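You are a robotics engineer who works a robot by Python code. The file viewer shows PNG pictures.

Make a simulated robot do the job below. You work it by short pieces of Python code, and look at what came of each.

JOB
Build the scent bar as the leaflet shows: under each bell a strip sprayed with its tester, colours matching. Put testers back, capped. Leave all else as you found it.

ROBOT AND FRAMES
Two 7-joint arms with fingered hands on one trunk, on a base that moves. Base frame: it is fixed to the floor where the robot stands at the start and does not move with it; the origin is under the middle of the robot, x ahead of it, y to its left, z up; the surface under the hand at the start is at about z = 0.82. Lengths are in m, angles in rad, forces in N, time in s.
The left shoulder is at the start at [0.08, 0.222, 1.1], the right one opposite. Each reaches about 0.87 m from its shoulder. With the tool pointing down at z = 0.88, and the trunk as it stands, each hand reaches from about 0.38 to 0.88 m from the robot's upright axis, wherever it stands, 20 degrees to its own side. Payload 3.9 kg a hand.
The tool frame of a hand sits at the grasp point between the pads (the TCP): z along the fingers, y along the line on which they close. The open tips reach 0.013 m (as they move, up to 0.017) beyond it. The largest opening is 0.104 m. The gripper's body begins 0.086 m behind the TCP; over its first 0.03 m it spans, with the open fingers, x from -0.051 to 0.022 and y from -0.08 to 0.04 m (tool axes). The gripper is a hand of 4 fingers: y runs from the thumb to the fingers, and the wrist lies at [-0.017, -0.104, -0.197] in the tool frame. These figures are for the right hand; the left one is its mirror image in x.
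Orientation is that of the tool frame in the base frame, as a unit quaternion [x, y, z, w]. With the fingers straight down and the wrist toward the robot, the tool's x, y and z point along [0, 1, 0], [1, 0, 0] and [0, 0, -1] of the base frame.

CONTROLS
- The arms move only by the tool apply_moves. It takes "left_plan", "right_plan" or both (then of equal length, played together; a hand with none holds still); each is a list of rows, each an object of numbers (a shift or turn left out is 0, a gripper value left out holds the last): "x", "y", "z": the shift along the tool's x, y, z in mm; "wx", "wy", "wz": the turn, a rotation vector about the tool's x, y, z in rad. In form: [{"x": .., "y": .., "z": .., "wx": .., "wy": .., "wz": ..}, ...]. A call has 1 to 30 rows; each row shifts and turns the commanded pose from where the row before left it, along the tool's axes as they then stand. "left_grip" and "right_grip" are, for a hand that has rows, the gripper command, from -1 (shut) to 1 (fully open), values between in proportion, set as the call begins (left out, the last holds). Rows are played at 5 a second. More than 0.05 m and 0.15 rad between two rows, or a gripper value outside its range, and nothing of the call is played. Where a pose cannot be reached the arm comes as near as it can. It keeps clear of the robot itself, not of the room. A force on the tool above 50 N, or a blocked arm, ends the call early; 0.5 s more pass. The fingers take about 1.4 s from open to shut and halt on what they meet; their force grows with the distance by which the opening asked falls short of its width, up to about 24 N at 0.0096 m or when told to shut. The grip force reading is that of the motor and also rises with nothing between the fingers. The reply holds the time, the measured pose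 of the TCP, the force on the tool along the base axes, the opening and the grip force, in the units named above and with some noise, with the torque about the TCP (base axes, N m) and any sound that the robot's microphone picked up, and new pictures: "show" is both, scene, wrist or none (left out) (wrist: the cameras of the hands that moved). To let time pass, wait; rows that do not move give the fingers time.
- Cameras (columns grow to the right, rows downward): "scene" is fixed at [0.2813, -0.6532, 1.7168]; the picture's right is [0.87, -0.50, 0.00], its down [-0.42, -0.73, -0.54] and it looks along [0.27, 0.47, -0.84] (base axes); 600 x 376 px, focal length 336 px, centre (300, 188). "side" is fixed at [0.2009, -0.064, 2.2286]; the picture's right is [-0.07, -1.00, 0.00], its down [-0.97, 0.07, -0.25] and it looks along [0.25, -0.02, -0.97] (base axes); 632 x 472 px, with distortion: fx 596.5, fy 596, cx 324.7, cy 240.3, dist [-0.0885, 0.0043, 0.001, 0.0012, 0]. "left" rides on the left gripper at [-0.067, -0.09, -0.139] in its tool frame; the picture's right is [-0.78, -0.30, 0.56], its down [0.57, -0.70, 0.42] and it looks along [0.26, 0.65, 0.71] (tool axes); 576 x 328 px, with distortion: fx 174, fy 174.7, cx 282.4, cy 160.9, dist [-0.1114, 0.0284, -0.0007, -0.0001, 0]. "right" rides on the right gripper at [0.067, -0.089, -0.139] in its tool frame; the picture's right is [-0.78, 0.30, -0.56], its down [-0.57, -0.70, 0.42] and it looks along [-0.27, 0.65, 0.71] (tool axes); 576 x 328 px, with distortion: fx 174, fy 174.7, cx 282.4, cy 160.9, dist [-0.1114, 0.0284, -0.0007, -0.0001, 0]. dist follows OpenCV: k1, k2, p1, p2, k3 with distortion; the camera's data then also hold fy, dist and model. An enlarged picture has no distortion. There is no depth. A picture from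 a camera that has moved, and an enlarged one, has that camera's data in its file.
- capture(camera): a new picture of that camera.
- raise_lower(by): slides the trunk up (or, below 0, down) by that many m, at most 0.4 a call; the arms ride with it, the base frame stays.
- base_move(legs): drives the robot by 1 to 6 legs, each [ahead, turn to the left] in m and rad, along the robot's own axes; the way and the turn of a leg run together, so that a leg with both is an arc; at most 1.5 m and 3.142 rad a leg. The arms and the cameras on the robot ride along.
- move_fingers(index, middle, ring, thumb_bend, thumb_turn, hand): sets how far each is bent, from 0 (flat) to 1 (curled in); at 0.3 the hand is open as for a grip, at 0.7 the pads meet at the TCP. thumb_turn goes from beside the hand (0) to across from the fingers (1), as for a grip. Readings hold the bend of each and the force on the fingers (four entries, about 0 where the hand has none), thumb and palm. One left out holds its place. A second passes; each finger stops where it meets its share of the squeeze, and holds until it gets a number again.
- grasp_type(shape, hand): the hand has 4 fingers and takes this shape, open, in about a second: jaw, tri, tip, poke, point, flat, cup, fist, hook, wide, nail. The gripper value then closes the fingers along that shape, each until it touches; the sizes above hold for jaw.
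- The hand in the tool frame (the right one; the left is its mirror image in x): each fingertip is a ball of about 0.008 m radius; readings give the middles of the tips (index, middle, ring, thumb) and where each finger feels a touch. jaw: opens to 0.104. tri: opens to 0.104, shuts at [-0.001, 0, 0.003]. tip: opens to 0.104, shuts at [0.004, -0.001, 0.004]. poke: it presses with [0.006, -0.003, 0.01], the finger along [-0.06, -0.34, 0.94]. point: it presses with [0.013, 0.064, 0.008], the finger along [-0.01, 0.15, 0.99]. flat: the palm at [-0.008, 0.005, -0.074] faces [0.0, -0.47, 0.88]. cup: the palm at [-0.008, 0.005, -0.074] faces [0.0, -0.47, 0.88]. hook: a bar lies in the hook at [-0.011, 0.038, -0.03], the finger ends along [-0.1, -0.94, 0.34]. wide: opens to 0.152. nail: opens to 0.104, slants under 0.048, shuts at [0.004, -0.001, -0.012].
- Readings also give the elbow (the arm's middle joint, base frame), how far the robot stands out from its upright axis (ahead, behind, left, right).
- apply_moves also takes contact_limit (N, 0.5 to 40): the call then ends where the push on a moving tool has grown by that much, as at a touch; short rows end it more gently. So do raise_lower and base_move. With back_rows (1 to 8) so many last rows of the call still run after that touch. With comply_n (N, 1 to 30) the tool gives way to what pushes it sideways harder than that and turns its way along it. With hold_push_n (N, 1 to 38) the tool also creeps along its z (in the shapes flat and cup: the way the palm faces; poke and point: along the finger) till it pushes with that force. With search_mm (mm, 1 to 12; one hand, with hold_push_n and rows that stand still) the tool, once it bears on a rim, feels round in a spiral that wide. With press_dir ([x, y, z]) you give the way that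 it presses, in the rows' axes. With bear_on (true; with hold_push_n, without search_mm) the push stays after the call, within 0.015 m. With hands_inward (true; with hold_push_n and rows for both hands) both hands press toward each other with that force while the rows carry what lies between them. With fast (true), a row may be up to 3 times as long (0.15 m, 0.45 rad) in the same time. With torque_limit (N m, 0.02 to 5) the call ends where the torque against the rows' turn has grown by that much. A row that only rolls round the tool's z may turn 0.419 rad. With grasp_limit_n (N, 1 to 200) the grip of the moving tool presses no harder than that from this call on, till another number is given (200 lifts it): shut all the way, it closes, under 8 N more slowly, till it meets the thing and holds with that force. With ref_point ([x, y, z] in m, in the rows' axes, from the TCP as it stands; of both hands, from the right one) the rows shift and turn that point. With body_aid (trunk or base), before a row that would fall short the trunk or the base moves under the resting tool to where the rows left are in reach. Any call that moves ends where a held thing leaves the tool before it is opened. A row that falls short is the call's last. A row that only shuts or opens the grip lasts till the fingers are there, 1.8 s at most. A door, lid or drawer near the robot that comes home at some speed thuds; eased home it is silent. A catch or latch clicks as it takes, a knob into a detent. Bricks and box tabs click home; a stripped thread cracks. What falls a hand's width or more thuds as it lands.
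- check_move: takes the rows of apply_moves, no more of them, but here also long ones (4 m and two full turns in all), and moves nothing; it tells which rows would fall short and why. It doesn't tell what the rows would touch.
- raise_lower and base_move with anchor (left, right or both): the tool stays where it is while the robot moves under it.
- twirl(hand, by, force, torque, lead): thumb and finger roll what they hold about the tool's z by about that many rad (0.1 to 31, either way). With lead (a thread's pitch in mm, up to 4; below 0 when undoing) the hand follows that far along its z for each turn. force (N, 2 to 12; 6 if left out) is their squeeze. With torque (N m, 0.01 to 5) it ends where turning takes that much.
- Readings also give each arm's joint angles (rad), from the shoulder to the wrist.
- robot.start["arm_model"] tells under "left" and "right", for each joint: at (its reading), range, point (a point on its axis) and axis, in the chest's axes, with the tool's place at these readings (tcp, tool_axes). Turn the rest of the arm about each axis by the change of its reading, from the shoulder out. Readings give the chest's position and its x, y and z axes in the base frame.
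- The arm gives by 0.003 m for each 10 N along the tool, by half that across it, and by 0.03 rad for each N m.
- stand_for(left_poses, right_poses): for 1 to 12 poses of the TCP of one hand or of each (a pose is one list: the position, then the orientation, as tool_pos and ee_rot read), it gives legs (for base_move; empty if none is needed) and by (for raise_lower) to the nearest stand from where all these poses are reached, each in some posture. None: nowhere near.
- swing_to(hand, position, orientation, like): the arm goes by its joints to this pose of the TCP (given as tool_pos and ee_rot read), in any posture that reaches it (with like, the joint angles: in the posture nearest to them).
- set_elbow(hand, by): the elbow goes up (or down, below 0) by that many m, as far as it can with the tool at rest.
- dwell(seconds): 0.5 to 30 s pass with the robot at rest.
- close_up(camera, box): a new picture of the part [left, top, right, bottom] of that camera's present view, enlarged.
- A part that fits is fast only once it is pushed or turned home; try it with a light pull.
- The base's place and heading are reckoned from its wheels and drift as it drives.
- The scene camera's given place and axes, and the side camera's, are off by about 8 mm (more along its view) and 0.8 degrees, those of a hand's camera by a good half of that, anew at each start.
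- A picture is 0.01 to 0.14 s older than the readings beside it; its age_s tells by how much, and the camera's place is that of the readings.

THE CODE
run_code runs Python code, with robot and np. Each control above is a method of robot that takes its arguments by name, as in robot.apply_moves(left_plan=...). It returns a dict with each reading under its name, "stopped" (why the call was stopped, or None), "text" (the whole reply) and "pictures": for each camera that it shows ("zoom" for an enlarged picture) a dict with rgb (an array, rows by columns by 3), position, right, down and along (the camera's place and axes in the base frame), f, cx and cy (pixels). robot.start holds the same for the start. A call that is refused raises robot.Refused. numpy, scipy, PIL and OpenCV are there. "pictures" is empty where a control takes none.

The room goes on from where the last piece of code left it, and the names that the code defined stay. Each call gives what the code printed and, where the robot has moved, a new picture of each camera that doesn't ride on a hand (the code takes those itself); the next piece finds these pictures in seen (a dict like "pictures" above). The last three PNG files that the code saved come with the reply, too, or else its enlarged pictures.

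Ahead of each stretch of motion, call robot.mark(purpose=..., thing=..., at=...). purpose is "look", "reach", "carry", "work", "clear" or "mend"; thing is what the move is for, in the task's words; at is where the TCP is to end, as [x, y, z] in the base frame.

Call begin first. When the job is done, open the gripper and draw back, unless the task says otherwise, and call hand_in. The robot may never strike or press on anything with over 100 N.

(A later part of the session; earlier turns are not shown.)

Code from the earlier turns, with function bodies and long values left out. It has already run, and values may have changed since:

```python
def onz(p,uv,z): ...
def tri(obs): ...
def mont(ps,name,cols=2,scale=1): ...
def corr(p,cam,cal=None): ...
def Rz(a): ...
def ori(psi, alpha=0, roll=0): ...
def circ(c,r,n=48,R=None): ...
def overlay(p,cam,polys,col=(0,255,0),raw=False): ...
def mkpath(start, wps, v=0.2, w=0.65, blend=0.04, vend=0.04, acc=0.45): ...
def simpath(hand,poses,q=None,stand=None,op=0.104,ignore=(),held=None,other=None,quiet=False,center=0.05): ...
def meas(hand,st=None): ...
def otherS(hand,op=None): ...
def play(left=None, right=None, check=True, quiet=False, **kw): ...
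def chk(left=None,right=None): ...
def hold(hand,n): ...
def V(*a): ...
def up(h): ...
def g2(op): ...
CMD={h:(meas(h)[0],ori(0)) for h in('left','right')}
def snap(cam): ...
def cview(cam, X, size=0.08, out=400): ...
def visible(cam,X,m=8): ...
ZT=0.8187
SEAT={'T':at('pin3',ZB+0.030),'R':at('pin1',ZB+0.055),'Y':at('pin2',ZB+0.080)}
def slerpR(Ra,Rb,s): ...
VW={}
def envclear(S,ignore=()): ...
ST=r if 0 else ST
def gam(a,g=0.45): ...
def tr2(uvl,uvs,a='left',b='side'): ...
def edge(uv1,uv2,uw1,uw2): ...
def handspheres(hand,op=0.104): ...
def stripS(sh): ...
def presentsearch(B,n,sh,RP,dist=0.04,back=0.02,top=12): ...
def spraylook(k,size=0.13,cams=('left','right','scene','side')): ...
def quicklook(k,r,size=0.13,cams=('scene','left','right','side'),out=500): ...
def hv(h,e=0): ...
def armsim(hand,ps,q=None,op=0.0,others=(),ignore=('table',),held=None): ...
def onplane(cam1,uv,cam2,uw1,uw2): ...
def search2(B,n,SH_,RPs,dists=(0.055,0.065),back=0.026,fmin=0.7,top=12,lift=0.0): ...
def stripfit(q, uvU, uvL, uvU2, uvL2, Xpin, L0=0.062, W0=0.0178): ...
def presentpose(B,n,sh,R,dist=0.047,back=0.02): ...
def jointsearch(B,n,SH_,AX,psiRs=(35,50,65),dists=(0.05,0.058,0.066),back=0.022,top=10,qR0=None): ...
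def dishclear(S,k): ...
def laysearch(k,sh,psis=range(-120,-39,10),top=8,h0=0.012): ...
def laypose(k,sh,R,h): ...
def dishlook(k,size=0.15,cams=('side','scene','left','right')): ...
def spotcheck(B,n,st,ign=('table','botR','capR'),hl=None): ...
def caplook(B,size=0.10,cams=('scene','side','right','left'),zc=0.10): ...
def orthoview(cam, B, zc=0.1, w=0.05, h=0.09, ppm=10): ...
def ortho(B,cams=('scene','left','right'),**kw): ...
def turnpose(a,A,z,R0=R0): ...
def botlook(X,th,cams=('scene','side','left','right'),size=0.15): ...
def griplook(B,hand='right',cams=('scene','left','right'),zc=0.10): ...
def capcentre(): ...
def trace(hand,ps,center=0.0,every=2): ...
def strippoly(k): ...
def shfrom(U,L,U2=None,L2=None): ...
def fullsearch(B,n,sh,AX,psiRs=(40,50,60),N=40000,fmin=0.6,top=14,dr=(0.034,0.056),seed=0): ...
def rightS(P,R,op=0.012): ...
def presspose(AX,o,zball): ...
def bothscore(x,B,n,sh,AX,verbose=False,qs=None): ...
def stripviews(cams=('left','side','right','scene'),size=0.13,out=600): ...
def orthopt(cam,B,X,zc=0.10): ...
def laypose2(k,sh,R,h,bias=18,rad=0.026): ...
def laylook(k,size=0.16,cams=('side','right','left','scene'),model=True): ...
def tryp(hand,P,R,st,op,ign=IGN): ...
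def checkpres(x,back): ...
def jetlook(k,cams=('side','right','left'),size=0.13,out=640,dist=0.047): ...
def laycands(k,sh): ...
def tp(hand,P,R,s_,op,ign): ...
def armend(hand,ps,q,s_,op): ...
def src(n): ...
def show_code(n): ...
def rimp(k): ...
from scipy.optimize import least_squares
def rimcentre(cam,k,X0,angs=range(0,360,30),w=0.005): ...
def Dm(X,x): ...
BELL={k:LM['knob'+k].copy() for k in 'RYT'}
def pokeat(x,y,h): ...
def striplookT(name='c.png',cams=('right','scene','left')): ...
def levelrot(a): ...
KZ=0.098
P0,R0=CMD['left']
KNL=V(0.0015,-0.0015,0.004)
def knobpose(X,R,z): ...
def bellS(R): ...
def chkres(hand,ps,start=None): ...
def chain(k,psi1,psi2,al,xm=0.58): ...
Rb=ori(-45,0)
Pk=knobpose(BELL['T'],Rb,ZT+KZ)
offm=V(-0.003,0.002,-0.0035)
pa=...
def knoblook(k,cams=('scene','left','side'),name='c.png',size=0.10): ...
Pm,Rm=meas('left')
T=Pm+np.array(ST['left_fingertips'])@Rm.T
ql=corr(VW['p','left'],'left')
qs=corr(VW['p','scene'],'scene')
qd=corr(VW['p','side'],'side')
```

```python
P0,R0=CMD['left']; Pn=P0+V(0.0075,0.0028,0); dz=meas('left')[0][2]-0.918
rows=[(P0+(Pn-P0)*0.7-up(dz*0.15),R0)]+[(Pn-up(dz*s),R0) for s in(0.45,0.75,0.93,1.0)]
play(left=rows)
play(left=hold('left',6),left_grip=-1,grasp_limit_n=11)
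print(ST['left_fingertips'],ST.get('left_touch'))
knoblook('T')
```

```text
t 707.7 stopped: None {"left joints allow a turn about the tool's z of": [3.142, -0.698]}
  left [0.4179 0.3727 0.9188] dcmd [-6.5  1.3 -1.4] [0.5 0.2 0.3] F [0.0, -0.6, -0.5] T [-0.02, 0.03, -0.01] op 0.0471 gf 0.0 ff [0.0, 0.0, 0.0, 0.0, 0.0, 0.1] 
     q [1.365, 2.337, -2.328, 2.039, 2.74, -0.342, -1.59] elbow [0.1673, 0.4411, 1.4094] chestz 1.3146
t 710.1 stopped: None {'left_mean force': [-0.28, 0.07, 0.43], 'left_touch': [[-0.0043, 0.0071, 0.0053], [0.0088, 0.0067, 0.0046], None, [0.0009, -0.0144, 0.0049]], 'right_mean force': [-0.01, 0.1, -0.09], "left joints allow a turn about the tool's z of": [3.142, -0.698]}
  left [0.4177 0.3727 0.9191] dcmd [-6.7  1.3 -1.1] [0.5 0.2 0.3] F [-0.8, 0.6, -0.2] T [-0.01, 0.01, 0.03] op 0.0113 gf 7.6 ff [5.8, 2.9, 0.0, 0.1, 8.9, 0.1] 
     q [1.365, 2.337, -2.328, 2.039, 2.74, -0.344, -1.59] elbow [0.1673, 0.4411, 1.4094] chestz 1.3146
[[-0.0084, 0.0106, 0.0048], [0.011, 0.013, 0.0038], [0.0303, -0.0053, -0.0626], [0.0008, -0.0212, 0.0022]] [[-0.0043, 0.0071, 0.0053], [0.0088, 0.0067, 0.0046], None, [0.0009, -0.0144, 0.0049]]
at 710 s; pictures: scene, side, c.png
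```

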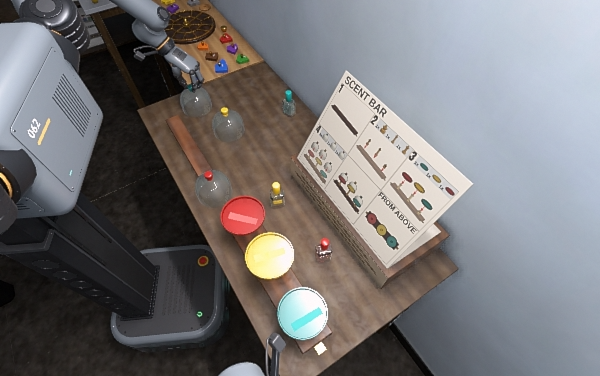

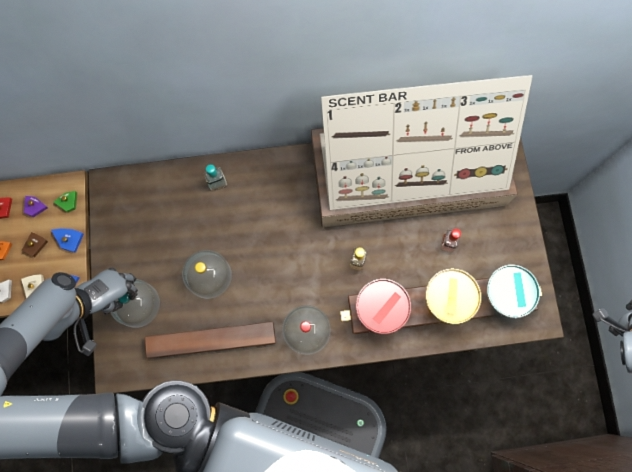

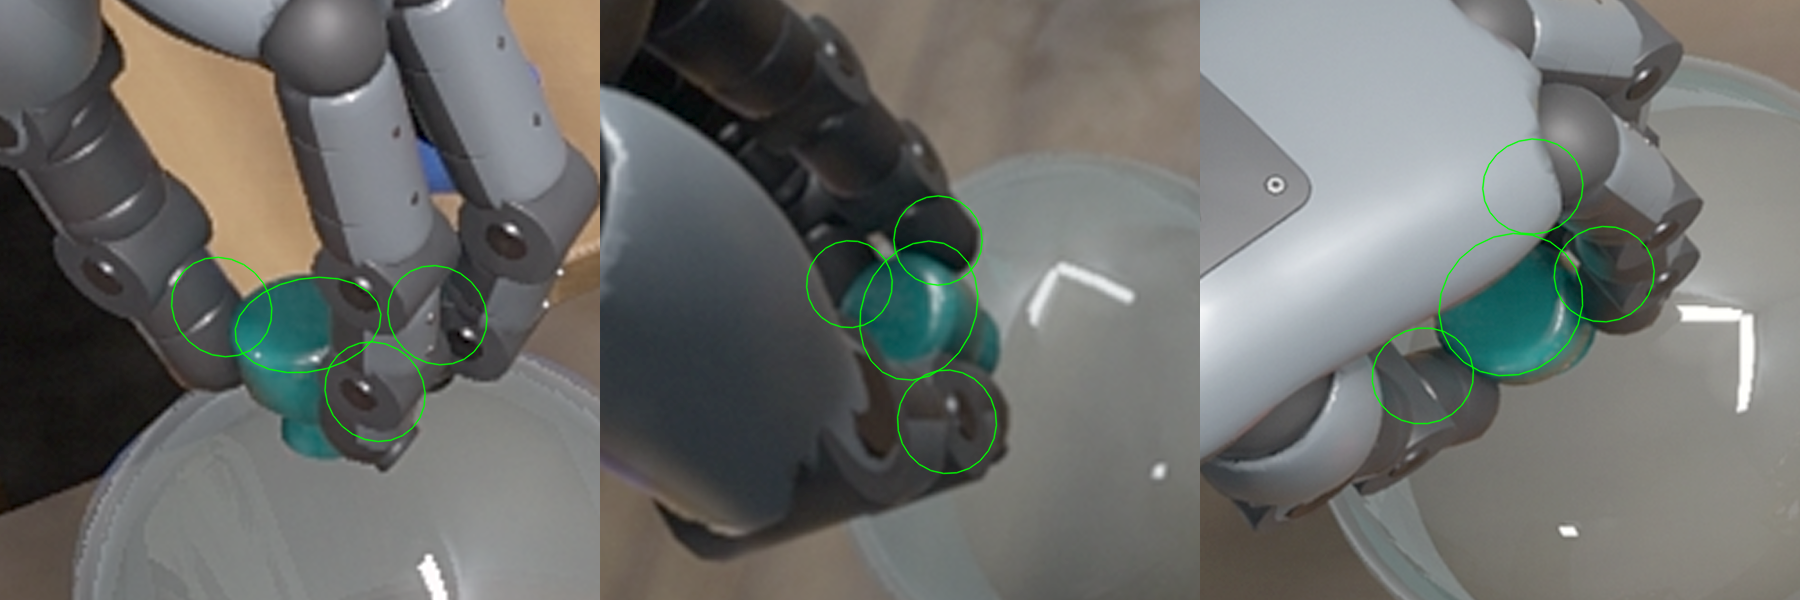

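```python
P0,R0=CMD['left']; PKm=meas('left')[0].copy()
robot.mark(purpose='carry',thing='teal bell',at=(SEAT['T']+up(0.016+0.1)).round(4).tolist())
play(left=[(P0+up(h),R0) for h in(0.003,0.009,0.018,0.026)])
print(ST['left_fingertips'],ST.get('left_touch'))
def belllook(X,cams=('scene','left','side'),name='c.png',size=0.17,extra=[],out=620,g=0.7):
    ims=[]
    for cam in cams:
        snap(cam)
        if not visible(cam,X+up(0.035)): continue
        v=cview(cam,X+up(0.035),size,out); VW['p',cam]=v; w_=dict(v); w_['rgb']=gam(v['rgb'],g)
        ims.append(overlay(w_,cam,[circ(X+up(0.1017),0.012,24),circ(X,0.0545,48)]+extra))
    mont(ims,name,3 if len(ims)!=4 else 2,1)
belllook(V(*BELL['T'][:2],ZT+0.026))
```

```text
t 711.4 stopped: None {'left_touch': [[-0.0058, 0.0068, 0.0057], [0.008, 0.008, 0.0042], None, [0.001, -0.014, 0.0037]], "left joints allow a turn about the tool's z of": [3.142, -0.698]}
  left [0.4161 0.3714 0.9442] dcmd [-8.3 -0.  -2. ] [0.7 0.2 0.3] F [-0.5, -0.5, -0.8] T [0.0, -0.02, -0.01] op 0.0121 gf 10.7 ff [7.2, 4.8, 0.0, 0.0, 11.8, 0.1] 
     q [1.241, 2.4, -2.175, 2.112, 2.691, -0.368, -1.508] elbow [0.1555, 0.4391, 1.4296] chestz 1.3146
[[-0.0084, 0.0106, 0.0048], [0.011, 0.013, 0.0038], [0.0292, -0.0045, -0.0653], [0.0012, -0.0201, 0.0031]] [[-0.0058, 0.0068, 0.0057], [0.008, 0.008, 0.0042], None, [0.001, -0.014, 0.0037]]
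at 711 s; pictures: scene, side, c.png
```

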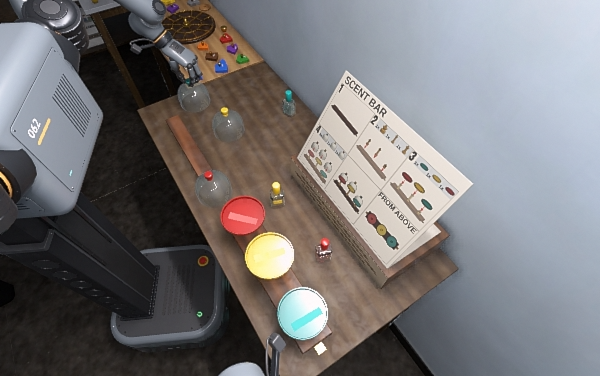

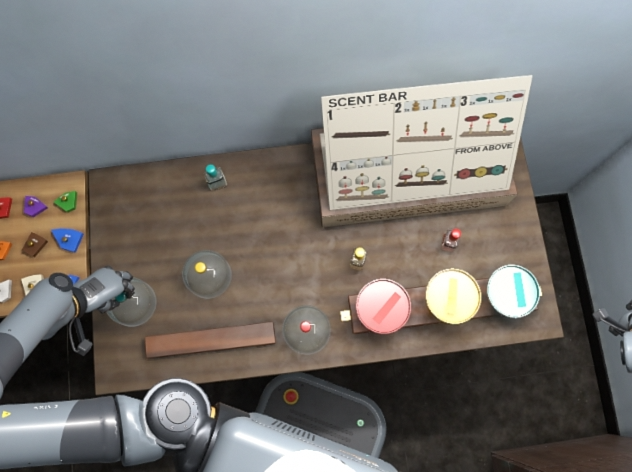

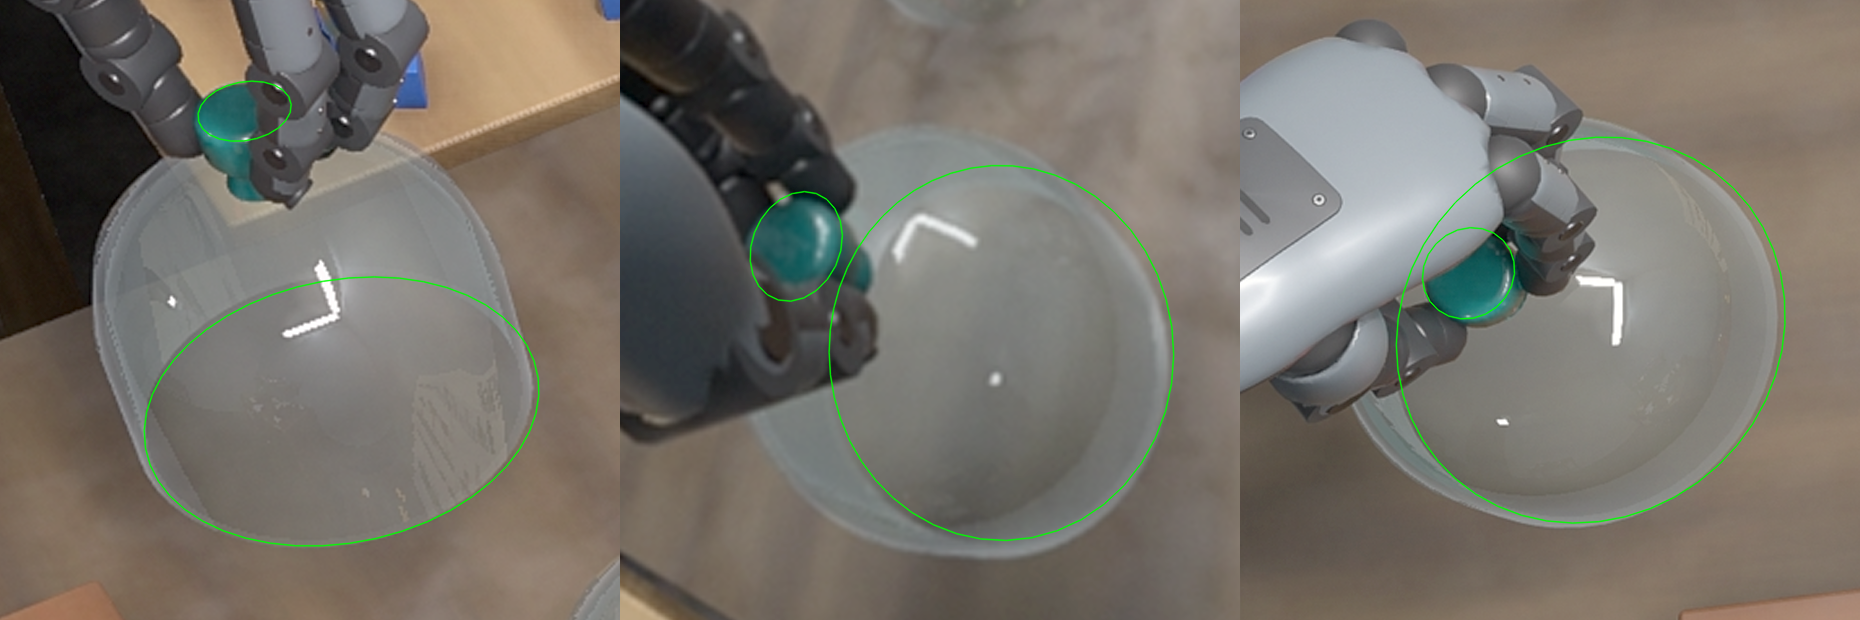

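```python
P0,R1=CMD['left']; R2=Rz(np.radians(-33))@R1
KNL=V(0.0015,-0.003,0.004); offm=V(0.001,0,-0.0045)
Pd=knobpose(SEAT['T']+V(0.0003,-0.001,0),R2,SEAT['T'][2]+0.016+0.1)-offm
pb=mkpath(CMD['left'],[(V(0.51,0.345,1.005),R1),(V(0.585,0.20,1.045),slerpR(R1,R2,0.2)),(V(0.55,0.0,1.065),slerpR(R1,R2,0.5)),(V(0.47,-0.22,1.08),slerpR(R1,R2,0.8)),(V(0.405,-0.44,1.08),R2),(Pd+up(0.085),R2),(Pd+up(0.022),R2)],v=0.2,w=0.5,blend=0.035,vend=0.03,acc=0.35)
def bellS(R):
    X=[KNL+R.T@V(0.052*np.cos(a),0.052*np.sin(a),z) for a in np.linspace(0,6.283,25)[:-1] for z in(-0.094,-0.07,-0.05)]+[KNL+R.T@V(rr*np.cos(a),rr*np.sin(a),-0.094) for a in np.linspace(0,6.283,9)[:-1] for rr in(0.018,0.036)]
    return np.array(X),np.full(len(X),0.003)
BS=bellS(R1)
simpath('left',[(P+offm,R) for P,R in pb],op=0.03,held=BS,ignore=('table','bellT','knobT'),other=otherS('left')); chk(left=pb+[(Pd,R2)]); print(len(pb))
for i,(P,R) in enumerate(pb):
    e=envclear((P+offm+BS[0]@R.T,BS[1]),('table','bellT','knobT')); print(i,P.round(3),round(e[0],3),e[1])
```

```text
left rows 30 ikerr 0.000 margin 0.18 self 0.056 dq 0.20 elbowz 1.26 [(11, 'dishT', 29, 'held'), (21, 'bellY', 4, 'held'), (24, 'postS', 29, 'held'), (30, 'dishY', 24, 'held')] q [ 1.42 -0.11 -1.42  0.94  1.09 -0.78  0.53]
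check: every row is in reach
30
0 [0.435 0.368 0.953] 0.045 rail
1 [0.456 0.362 0.968] 0.055 bellY
2 [0.486 0.352 0.988] 0.045 bellY
3 [0.513 0.334 1.006] 0.032 bellY
4 [0.532 0.303 1.017] 0.021 bellY
5 [0.549 0.269 1.026] 0.027 bellY
6 [0.567 0.235 1.035] 0.035 knobY
7 [0.579 0.2   1.044] 0.044 knobY
8 [0.578 0.162 1.049] 0.05 bellY
9 [0.572 0.124 1.053] 0.056 bellY
10 [0.565 0.085 1.057] 0.069 bellY
11 [0.558 0.046 1.06 ] 0.089 lbox
12 [0.55  0.008 1.064] 0.067 lbox
13 [ 0.539 -0.03   1.067] 0.05 leaflet
14 [ 0.526 -0.067  1.07 ] 0.045 leaflet
15 [ 0.512 -0.104  1.072] 0.048 capY
16 [ 0.499 -0.141  1.075] 0.051 capY
17 [ 0.485 -0.178  1.077] 0.053 capY
18 [ 0.472 -0.215  1.079] 0.055 dishR
19 [ 0.46  -0.252  1.08 ] 0.036 dishY
20 [ 0.449 -0.29   1.08 ] 0.031 dishY
21 [ 0.438 -0.328  1.08 ] 0.031 dishY
22 [ 0.427 -0.366  1.08 ] 0.031 dishY
23 [ 0.416 -0.404  1.08 ] 0.031 dishY
24 [ 0.405 -0.441  1.079] 0.03 dishY
25 [ 0.394 -0.479  1.076] 0.03 dishY
26 [ 0.388 -0.5    1.061] 0.035 dishY
27 [ 0.387 -0.504  1.039] 0.036 dishY
28 [ 0.387 -0.504  1.021] 0.021 dishT
29 [ 0.387 -0.504  1.01 ] 0.011 dishT
at 711 s; pictures: scene, side
```

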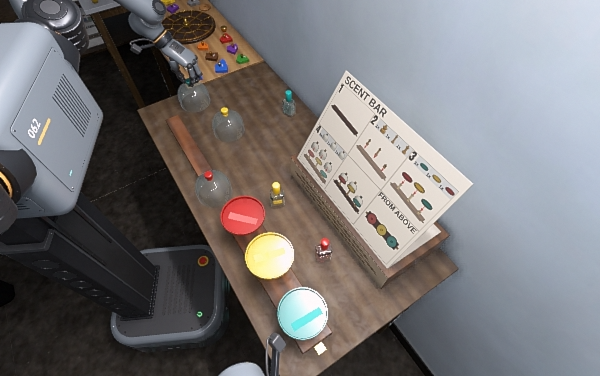

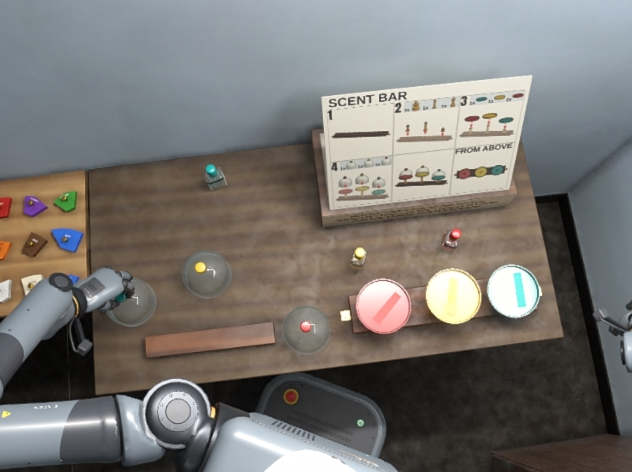

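```python
pb=mkpath(CMD['left'],[(V(0.53,0.355,1.018),R1),(V(0.595,0.20,1.05),slerpR(R1,R2,0.2)),(V(0.55,0.0,1.065),slerpR(R1,R2,0.5)),(V(0.47,-0.22,1.08),slerpR(R1,R2,0.8)),(V(0.405,-0.44,1.08),R2),(Pd+up(0.085),R2),(Pd+up(0.022),R2)],v=0.205,w=0.5,blend=0.035,vend=0.03,acc=0.35)
print(len(pb)); simpath('left',[(P+offm,R) for P,R in pb],op=0.03,held=BS,ignore=('table','bellT','knobT'),other=otherS('left'))
play(left=pb)
print(ST['left_fingertips'],ST.get('left_touch'))
belllook(SEAT['T']+up(0.016+0.022),cams=('scene','left','side','right'),extra=[circ(SEAT['T']+up(0.026),0.0591,48)],out=800)
```

```text
30
left rows 30 ikerr 0.000 margin 0.18 self 0.056 dq 0.20 elbowz 1.26 [(11, 'dishT', 29, 'held'), (24, 'postS', 29, 'held'), (30, 'dishY', 25, 'held')] q [ 1.43 -0.11 -1.43  0.94  1.1  -0.78  0.54]
t 717.9 stopped: None {'left_touch': [[-0.0053, 0.0077, 0.0049], [0.0075, 0.0084, 0.0044], None, [0.0008, -0.0137, 0.0047]], "left joints allow a turn about the tool's z of": [0.175, -0.524]}
  left [ 0.3886 -0.5054  1.004 ] dcmd [ 1.7 -1.3 -6.5] [0.3 0.  0.7] F [0.5, -0.7, -2.2] T [-0.03, 0.04, 0.01] op 0.0122 gf 10.7 ff [7.0, 6.0, 0.0, 0.0, 11.3, 0.0] 
     q [1.515, -0.105, -1.555, 0.93, 1.223, -0.707, 0.592] elbow [0.3508, -0.0569, 1.2787] chestz 1.3147
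[[-0.0084, 0.0106, 0.0048], [0.011, 0.013, 0.0038], [0.0292, -0.0045, -0.0653], [-0.0008, -0.0206, 0.0029]] [[-0.0053, 0.0077, 0.0049], [0.0075, 0.0084, 0.0044], None, [0.0008, -0.0137, 0.0047]]
at 718 s; pictures: scene, side
```

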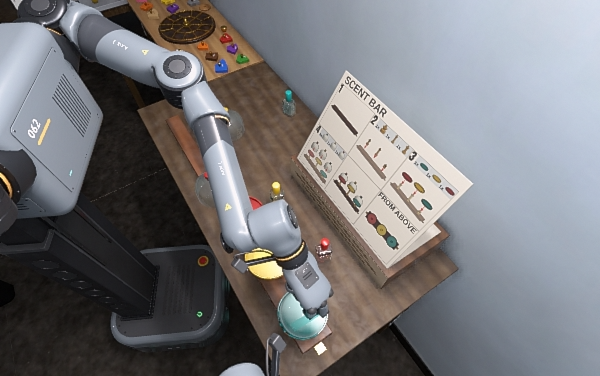

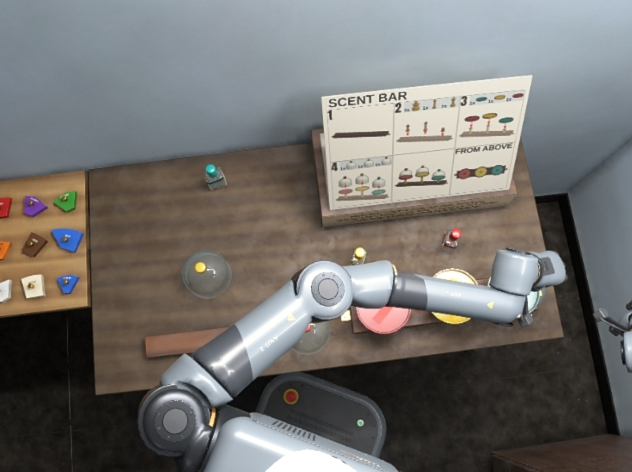

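```python
belllook(SEAT['T']+up(0.016+0.020),cams=('scene','left','right'),extra=[circ(SEAT['T']+up(0.026),0.0591,48)],out=660,name='d.png')
```

```text
at 718 s; pictures: d.png
```

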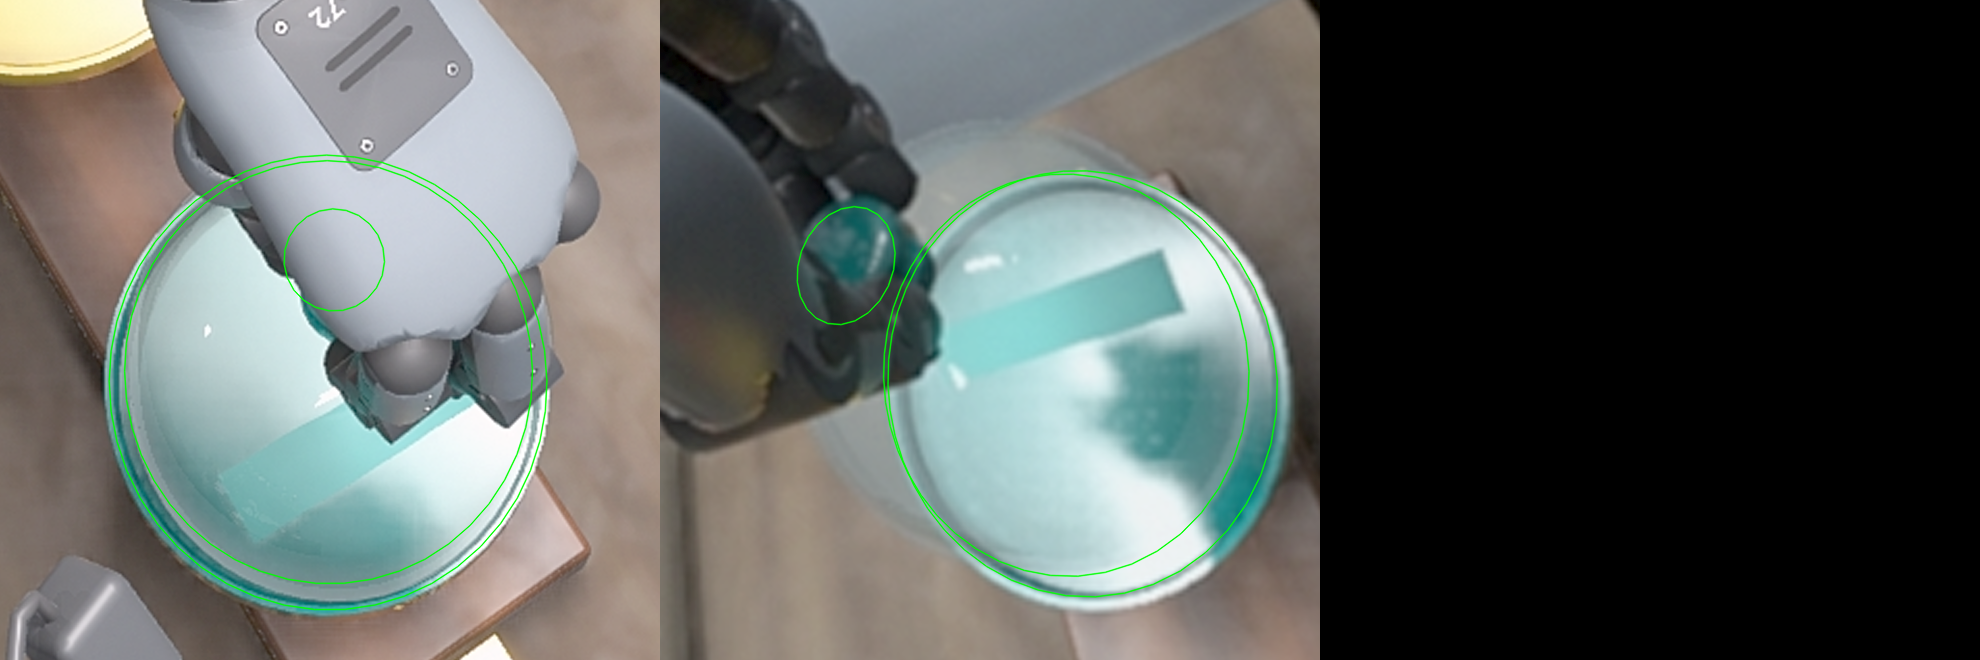

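```python
X=SEAT['T']+up(0.032); ims=[]
for cam in('scene','left'):
    v=cview(cam,X,0.14,950); VW['p',cam]=v; ims.append(v['rgb'])
mont(ims,'e.png',2,1)
```

```text
at 718 s; pictures: e.png
```

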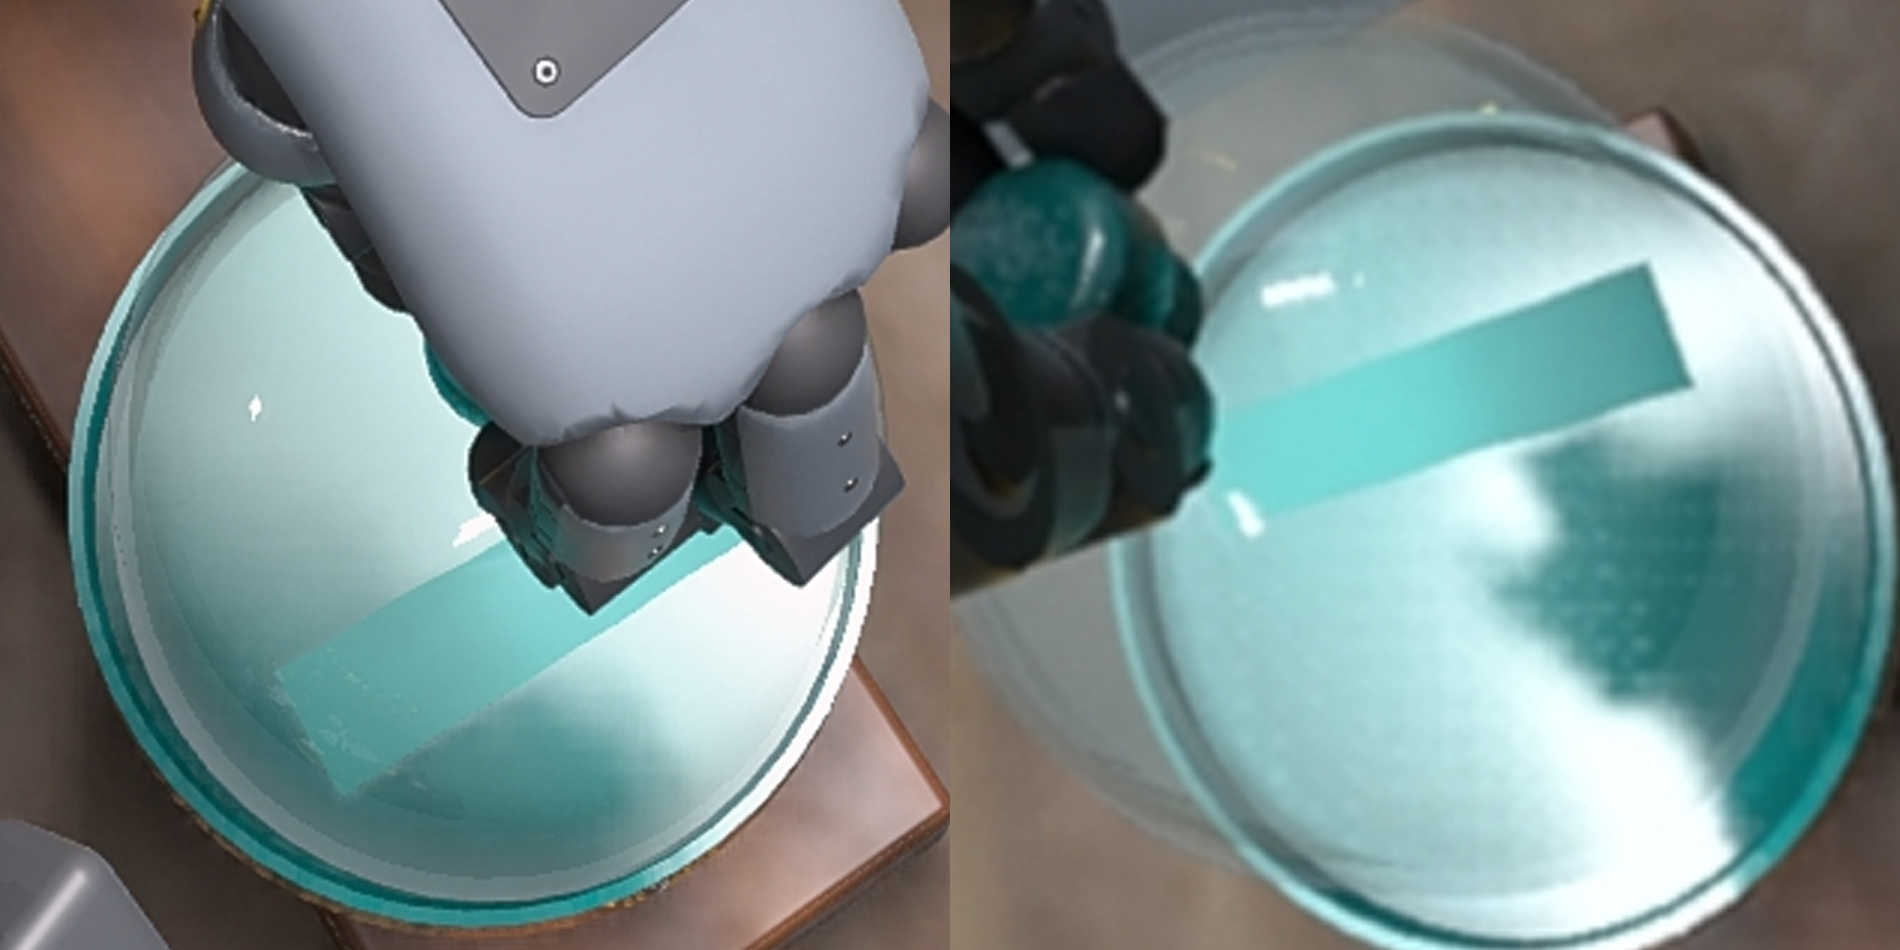

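```python
def fitring(cam,pts,z,rad,X0,v=None):
    q=corr(v or VW['p',cam],cam); P=np.array([onz(q,p,z) for p in pts])
    s=least_squares(lambda x:np.hypot(P[:,0]-x[0],P[:,1]-x[1])-rad,X0[:2],x_scale=0.001); return s.x,np.round(s.fun*1000,1)
def relfit(k,bs,bl,zs):
    C0=SEAT[k]
    cl=rimcentre('left',k,C0,w=0.006); cs=rimcentre('scene',k,C0,w=0.004)
    print('dish left',((cl[0]-C0[:2])*1000).round(1),cl[1:3],'scene',((cs[0]-C0[:2])*1000).round(1),cs[1:3])
    for h in zs:
        a=fitring('scene',bs,C0[2]+0.016+h,0.0545,C0); b=fitring('left',bl,C0[2]+0.016+h,0.0545,C0)
        print(h,'scene',((a[0]-C0[:2])*1000).round(1),a[1],'left',((b[0]-C0[:2])*1000).round(1),b[1])
bs=[(105,560),(140,680),(200,775),(300,852),(400,893),(480,902),(560,895)]
bl=[(872,540),(862,630),(830,715),(785,780),(868,450)]
relfit('T',bs,bl,(0.014,0.018,0.022))
print('dish outer edge left',fitring('left',[(560,112),(163,560),(230,775),(945,540),(880,770),(770,195),(330,200)],SEAT['T'][2]+0.026,0.0605,SEAT['T']), SEAT['T'])
```

```text
dish left [-1.1  2.3] (33, np.float64(0.0002346354744652765)) scene [-0.3 -0.1] (25, np.float64(6.217383036486585e-05))
0.014 scene [-1.6 -2.8] [ 0.2 -0.   0.1 -0.4 -0.1 -0.   0.4] left [0.5 0.2] [-0.2  0.1  0.1 -0.1  0.1]
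0.018 scene [-1.8 -3.5] [ 0.2 -0.   0.1 -0.4 -0.1 -0.   0.3] left [-0.2  0.8] [-0.2  0.1  0.1 -0.1  0. ]
0.022 scene [-2.1 -4.1] [ 0.1 -0.   0.2 -0.3 -0.1 -0.   0.3] left [-0.9  1.3] [-0.2  0.2  0.2 -0.2  0. ]
dish outer edge left (array([ 0.3873, -0.4966]), array([ 0.4, -0.9, -1.1, -0.9, -2.4, -0.4, -2.8])) [ 0.3884 -0.4998  0.868 ]
at 718 s; pictures: 2484_zoom.png, 2485_zoom.png, 2486_zoom.png
```

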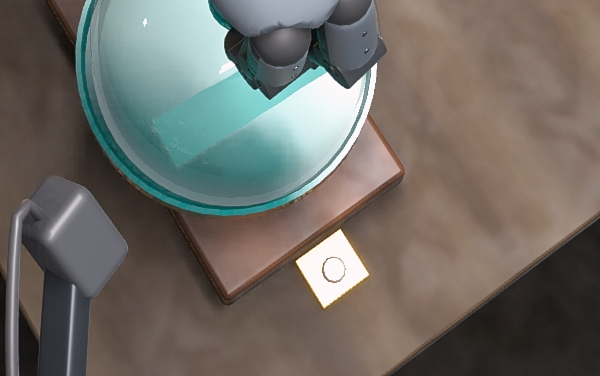

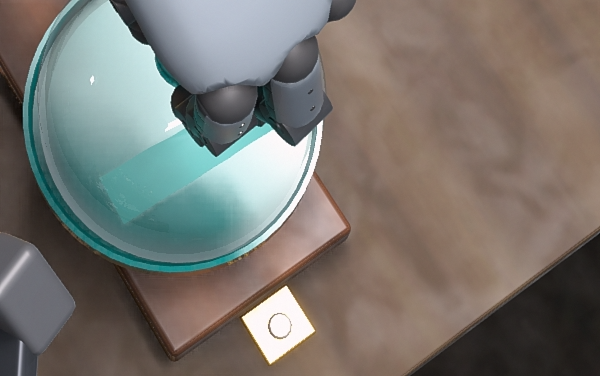

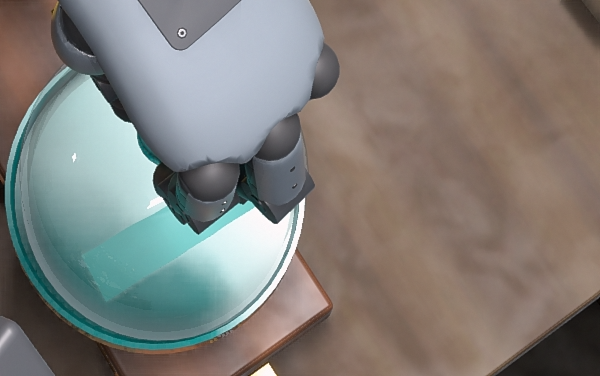

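```python
P0,R0=CMD['left']; Pn=P0+V(0.0007,0.0014,0); z0=meas('left')[0][2]
play(left=[(Pn-up(h),R0) for h in(0.003,0.007,0.011,0.015,0.018,0.0205,0.0225,0.0245)],contact_limit=3)
if ST['stopped']: CMD['left']=meas('left')
print('went down',z0-meas('left')[0][2])
X=SEAT['T']+up(0.026); ims=[]
for cam in('scene','left'):
    snap(cam); v=cview(cam,X,0.15,950); VW['p',cam]=v; ims.append(v['rgb'])
mont(ims,'f.png',2,1)
```

```text
t 719.5 stopped: stopped in row 6 (left hand): the force on the tool changed by as much as was asked; the commanded pose now lies on the row's line, as far along as the tool got {'left_touch': [[-0.0053, 0.0059, 0.0052], [0.008, 0.0087, 0.0042], None, [0.0014, -0.0145, 0.003]], "left joints allow a turn about the tool's z of": [0.175, -0.524], 'stopped in row 6 (left hand)': "the force on the tool changed by as much as was asked; the commanded pose now lies on the row's line, as far along as the tool got"}
  left [ 0.391  -0.5053  0.988 ] dcmd [ 3.4 -2.6  2. ] [0.3 0.1 0.9] F [0.3, 0.6, -1.2] T [-0.02, 0.03, -0.01] op 0.0124 gf 10.6 ff [7.1, 6.0, 0.0, 0.0, 11.5, 0.1] 
     q [1.524, -0.115, -1.623, 0.909, 1.265, -0.654, 0.602] elbow [0.3451, -0.0618, 1.2796] chestz 1.3143
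went down 0.016000000000000014
at 720 s; pictures: scene, side, f.png
```

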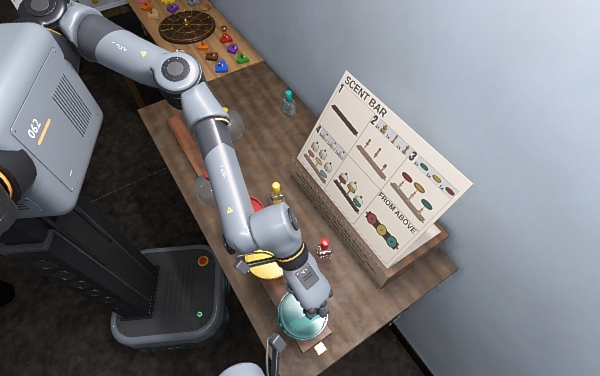

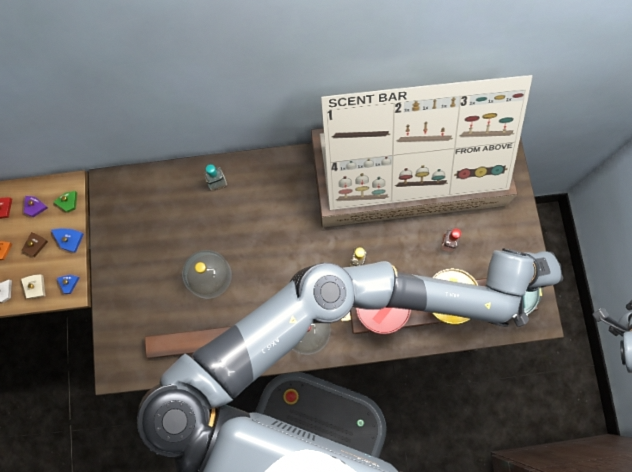

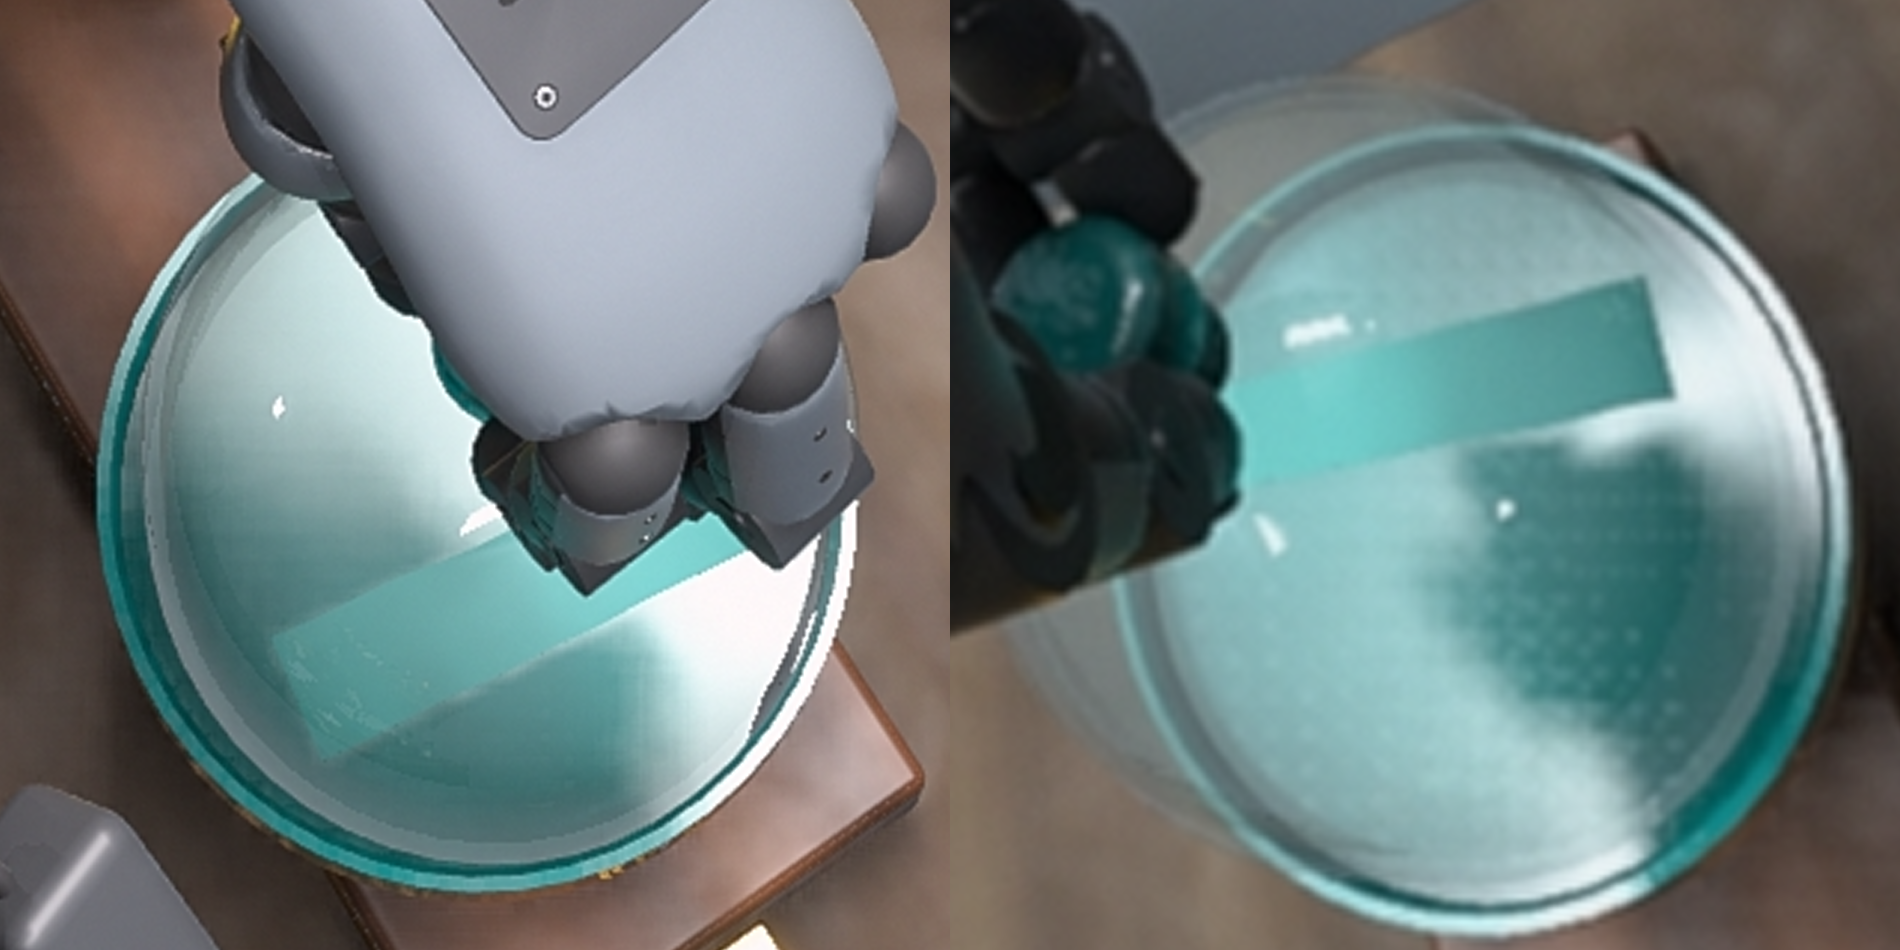

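```python
C=SEAT['T']+up(0.016)
qs=corr(VW['p','scene'],'scene'); ql=corr(VW['p','left'],'left')
for uv in[(272,635),(322,760),(745,553),(503,535)]:
    d=onz(qs,uv,C[2]+0.0005)-C; print('scene',d.round(4),np.hypot(*d[:2]).round(4))
for uv in[(696,277),(723,397),(290,383),(305,483)]:
    d=onz(ql,uv,C[2]+0.0005)-C; print('left',d.round(4),np.hypot(*d[:2]).round(4))
bs=[(147,520),(165,630),(220,735),(310,815),(400,853),(490,866),(580,855),(660,822),(745,745),(810,630)]
for h in(0.0,0.004): print(h,[( (a[0]-C[:2]).round(4),a[1]) for a in[fitring('scene',bs,C[2]+h,0.0545,C)]])
ims=[]
for cam,X in(('scene',C+V(0.04,-0.025,0.004)),('left',C+V(0.04,-0.025,0.004)),('side',C+V(0.0,-0.02,0.004)),('right',C+V(0.02,-0.02,0.004))):
    snap(cam)
    if visible(cam,X): v=cview(cam,X,0.07 if cam!='side' else 0.14,640); ims.append(gam(v['rgb'],0.9))
mont(ims,'g.png',3,1)
```

```text
scene [-0.0384 -0.0038  0.0005] 0.0386
scene [-0.0402 -0.0238  0.0005] 0.0467
scene [ 0.033  -0.029   0.0005] 0.044
scene [ 0.0008 -0.0082  0.0005] 0.0082
left [-0.0407 -0.0224  0.0005] 0.0465
left [-0.0385 -0.0032  0.0005] 0.0387
left [ 0.0335 -0.0279  0.0005] 0.0436
left [ 0.0342 -0.0099  0.0005] 0.0356
0.0 [(array([ 0.0014, -0.0019]), array([-0.3,  0.1,  0.3,  0.1, -0.3, -0.2,  0.1,  0.3, -0.2, -0.1]))]
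0.004 [(array([ 0.0011, -0.0024]), array([-0.5, -0. ,  0.3,  0.1, -0.2, -0.1,  0.1,  0.3, -0.3, -0.2]))]
at 720 s; pictures: g.png
```

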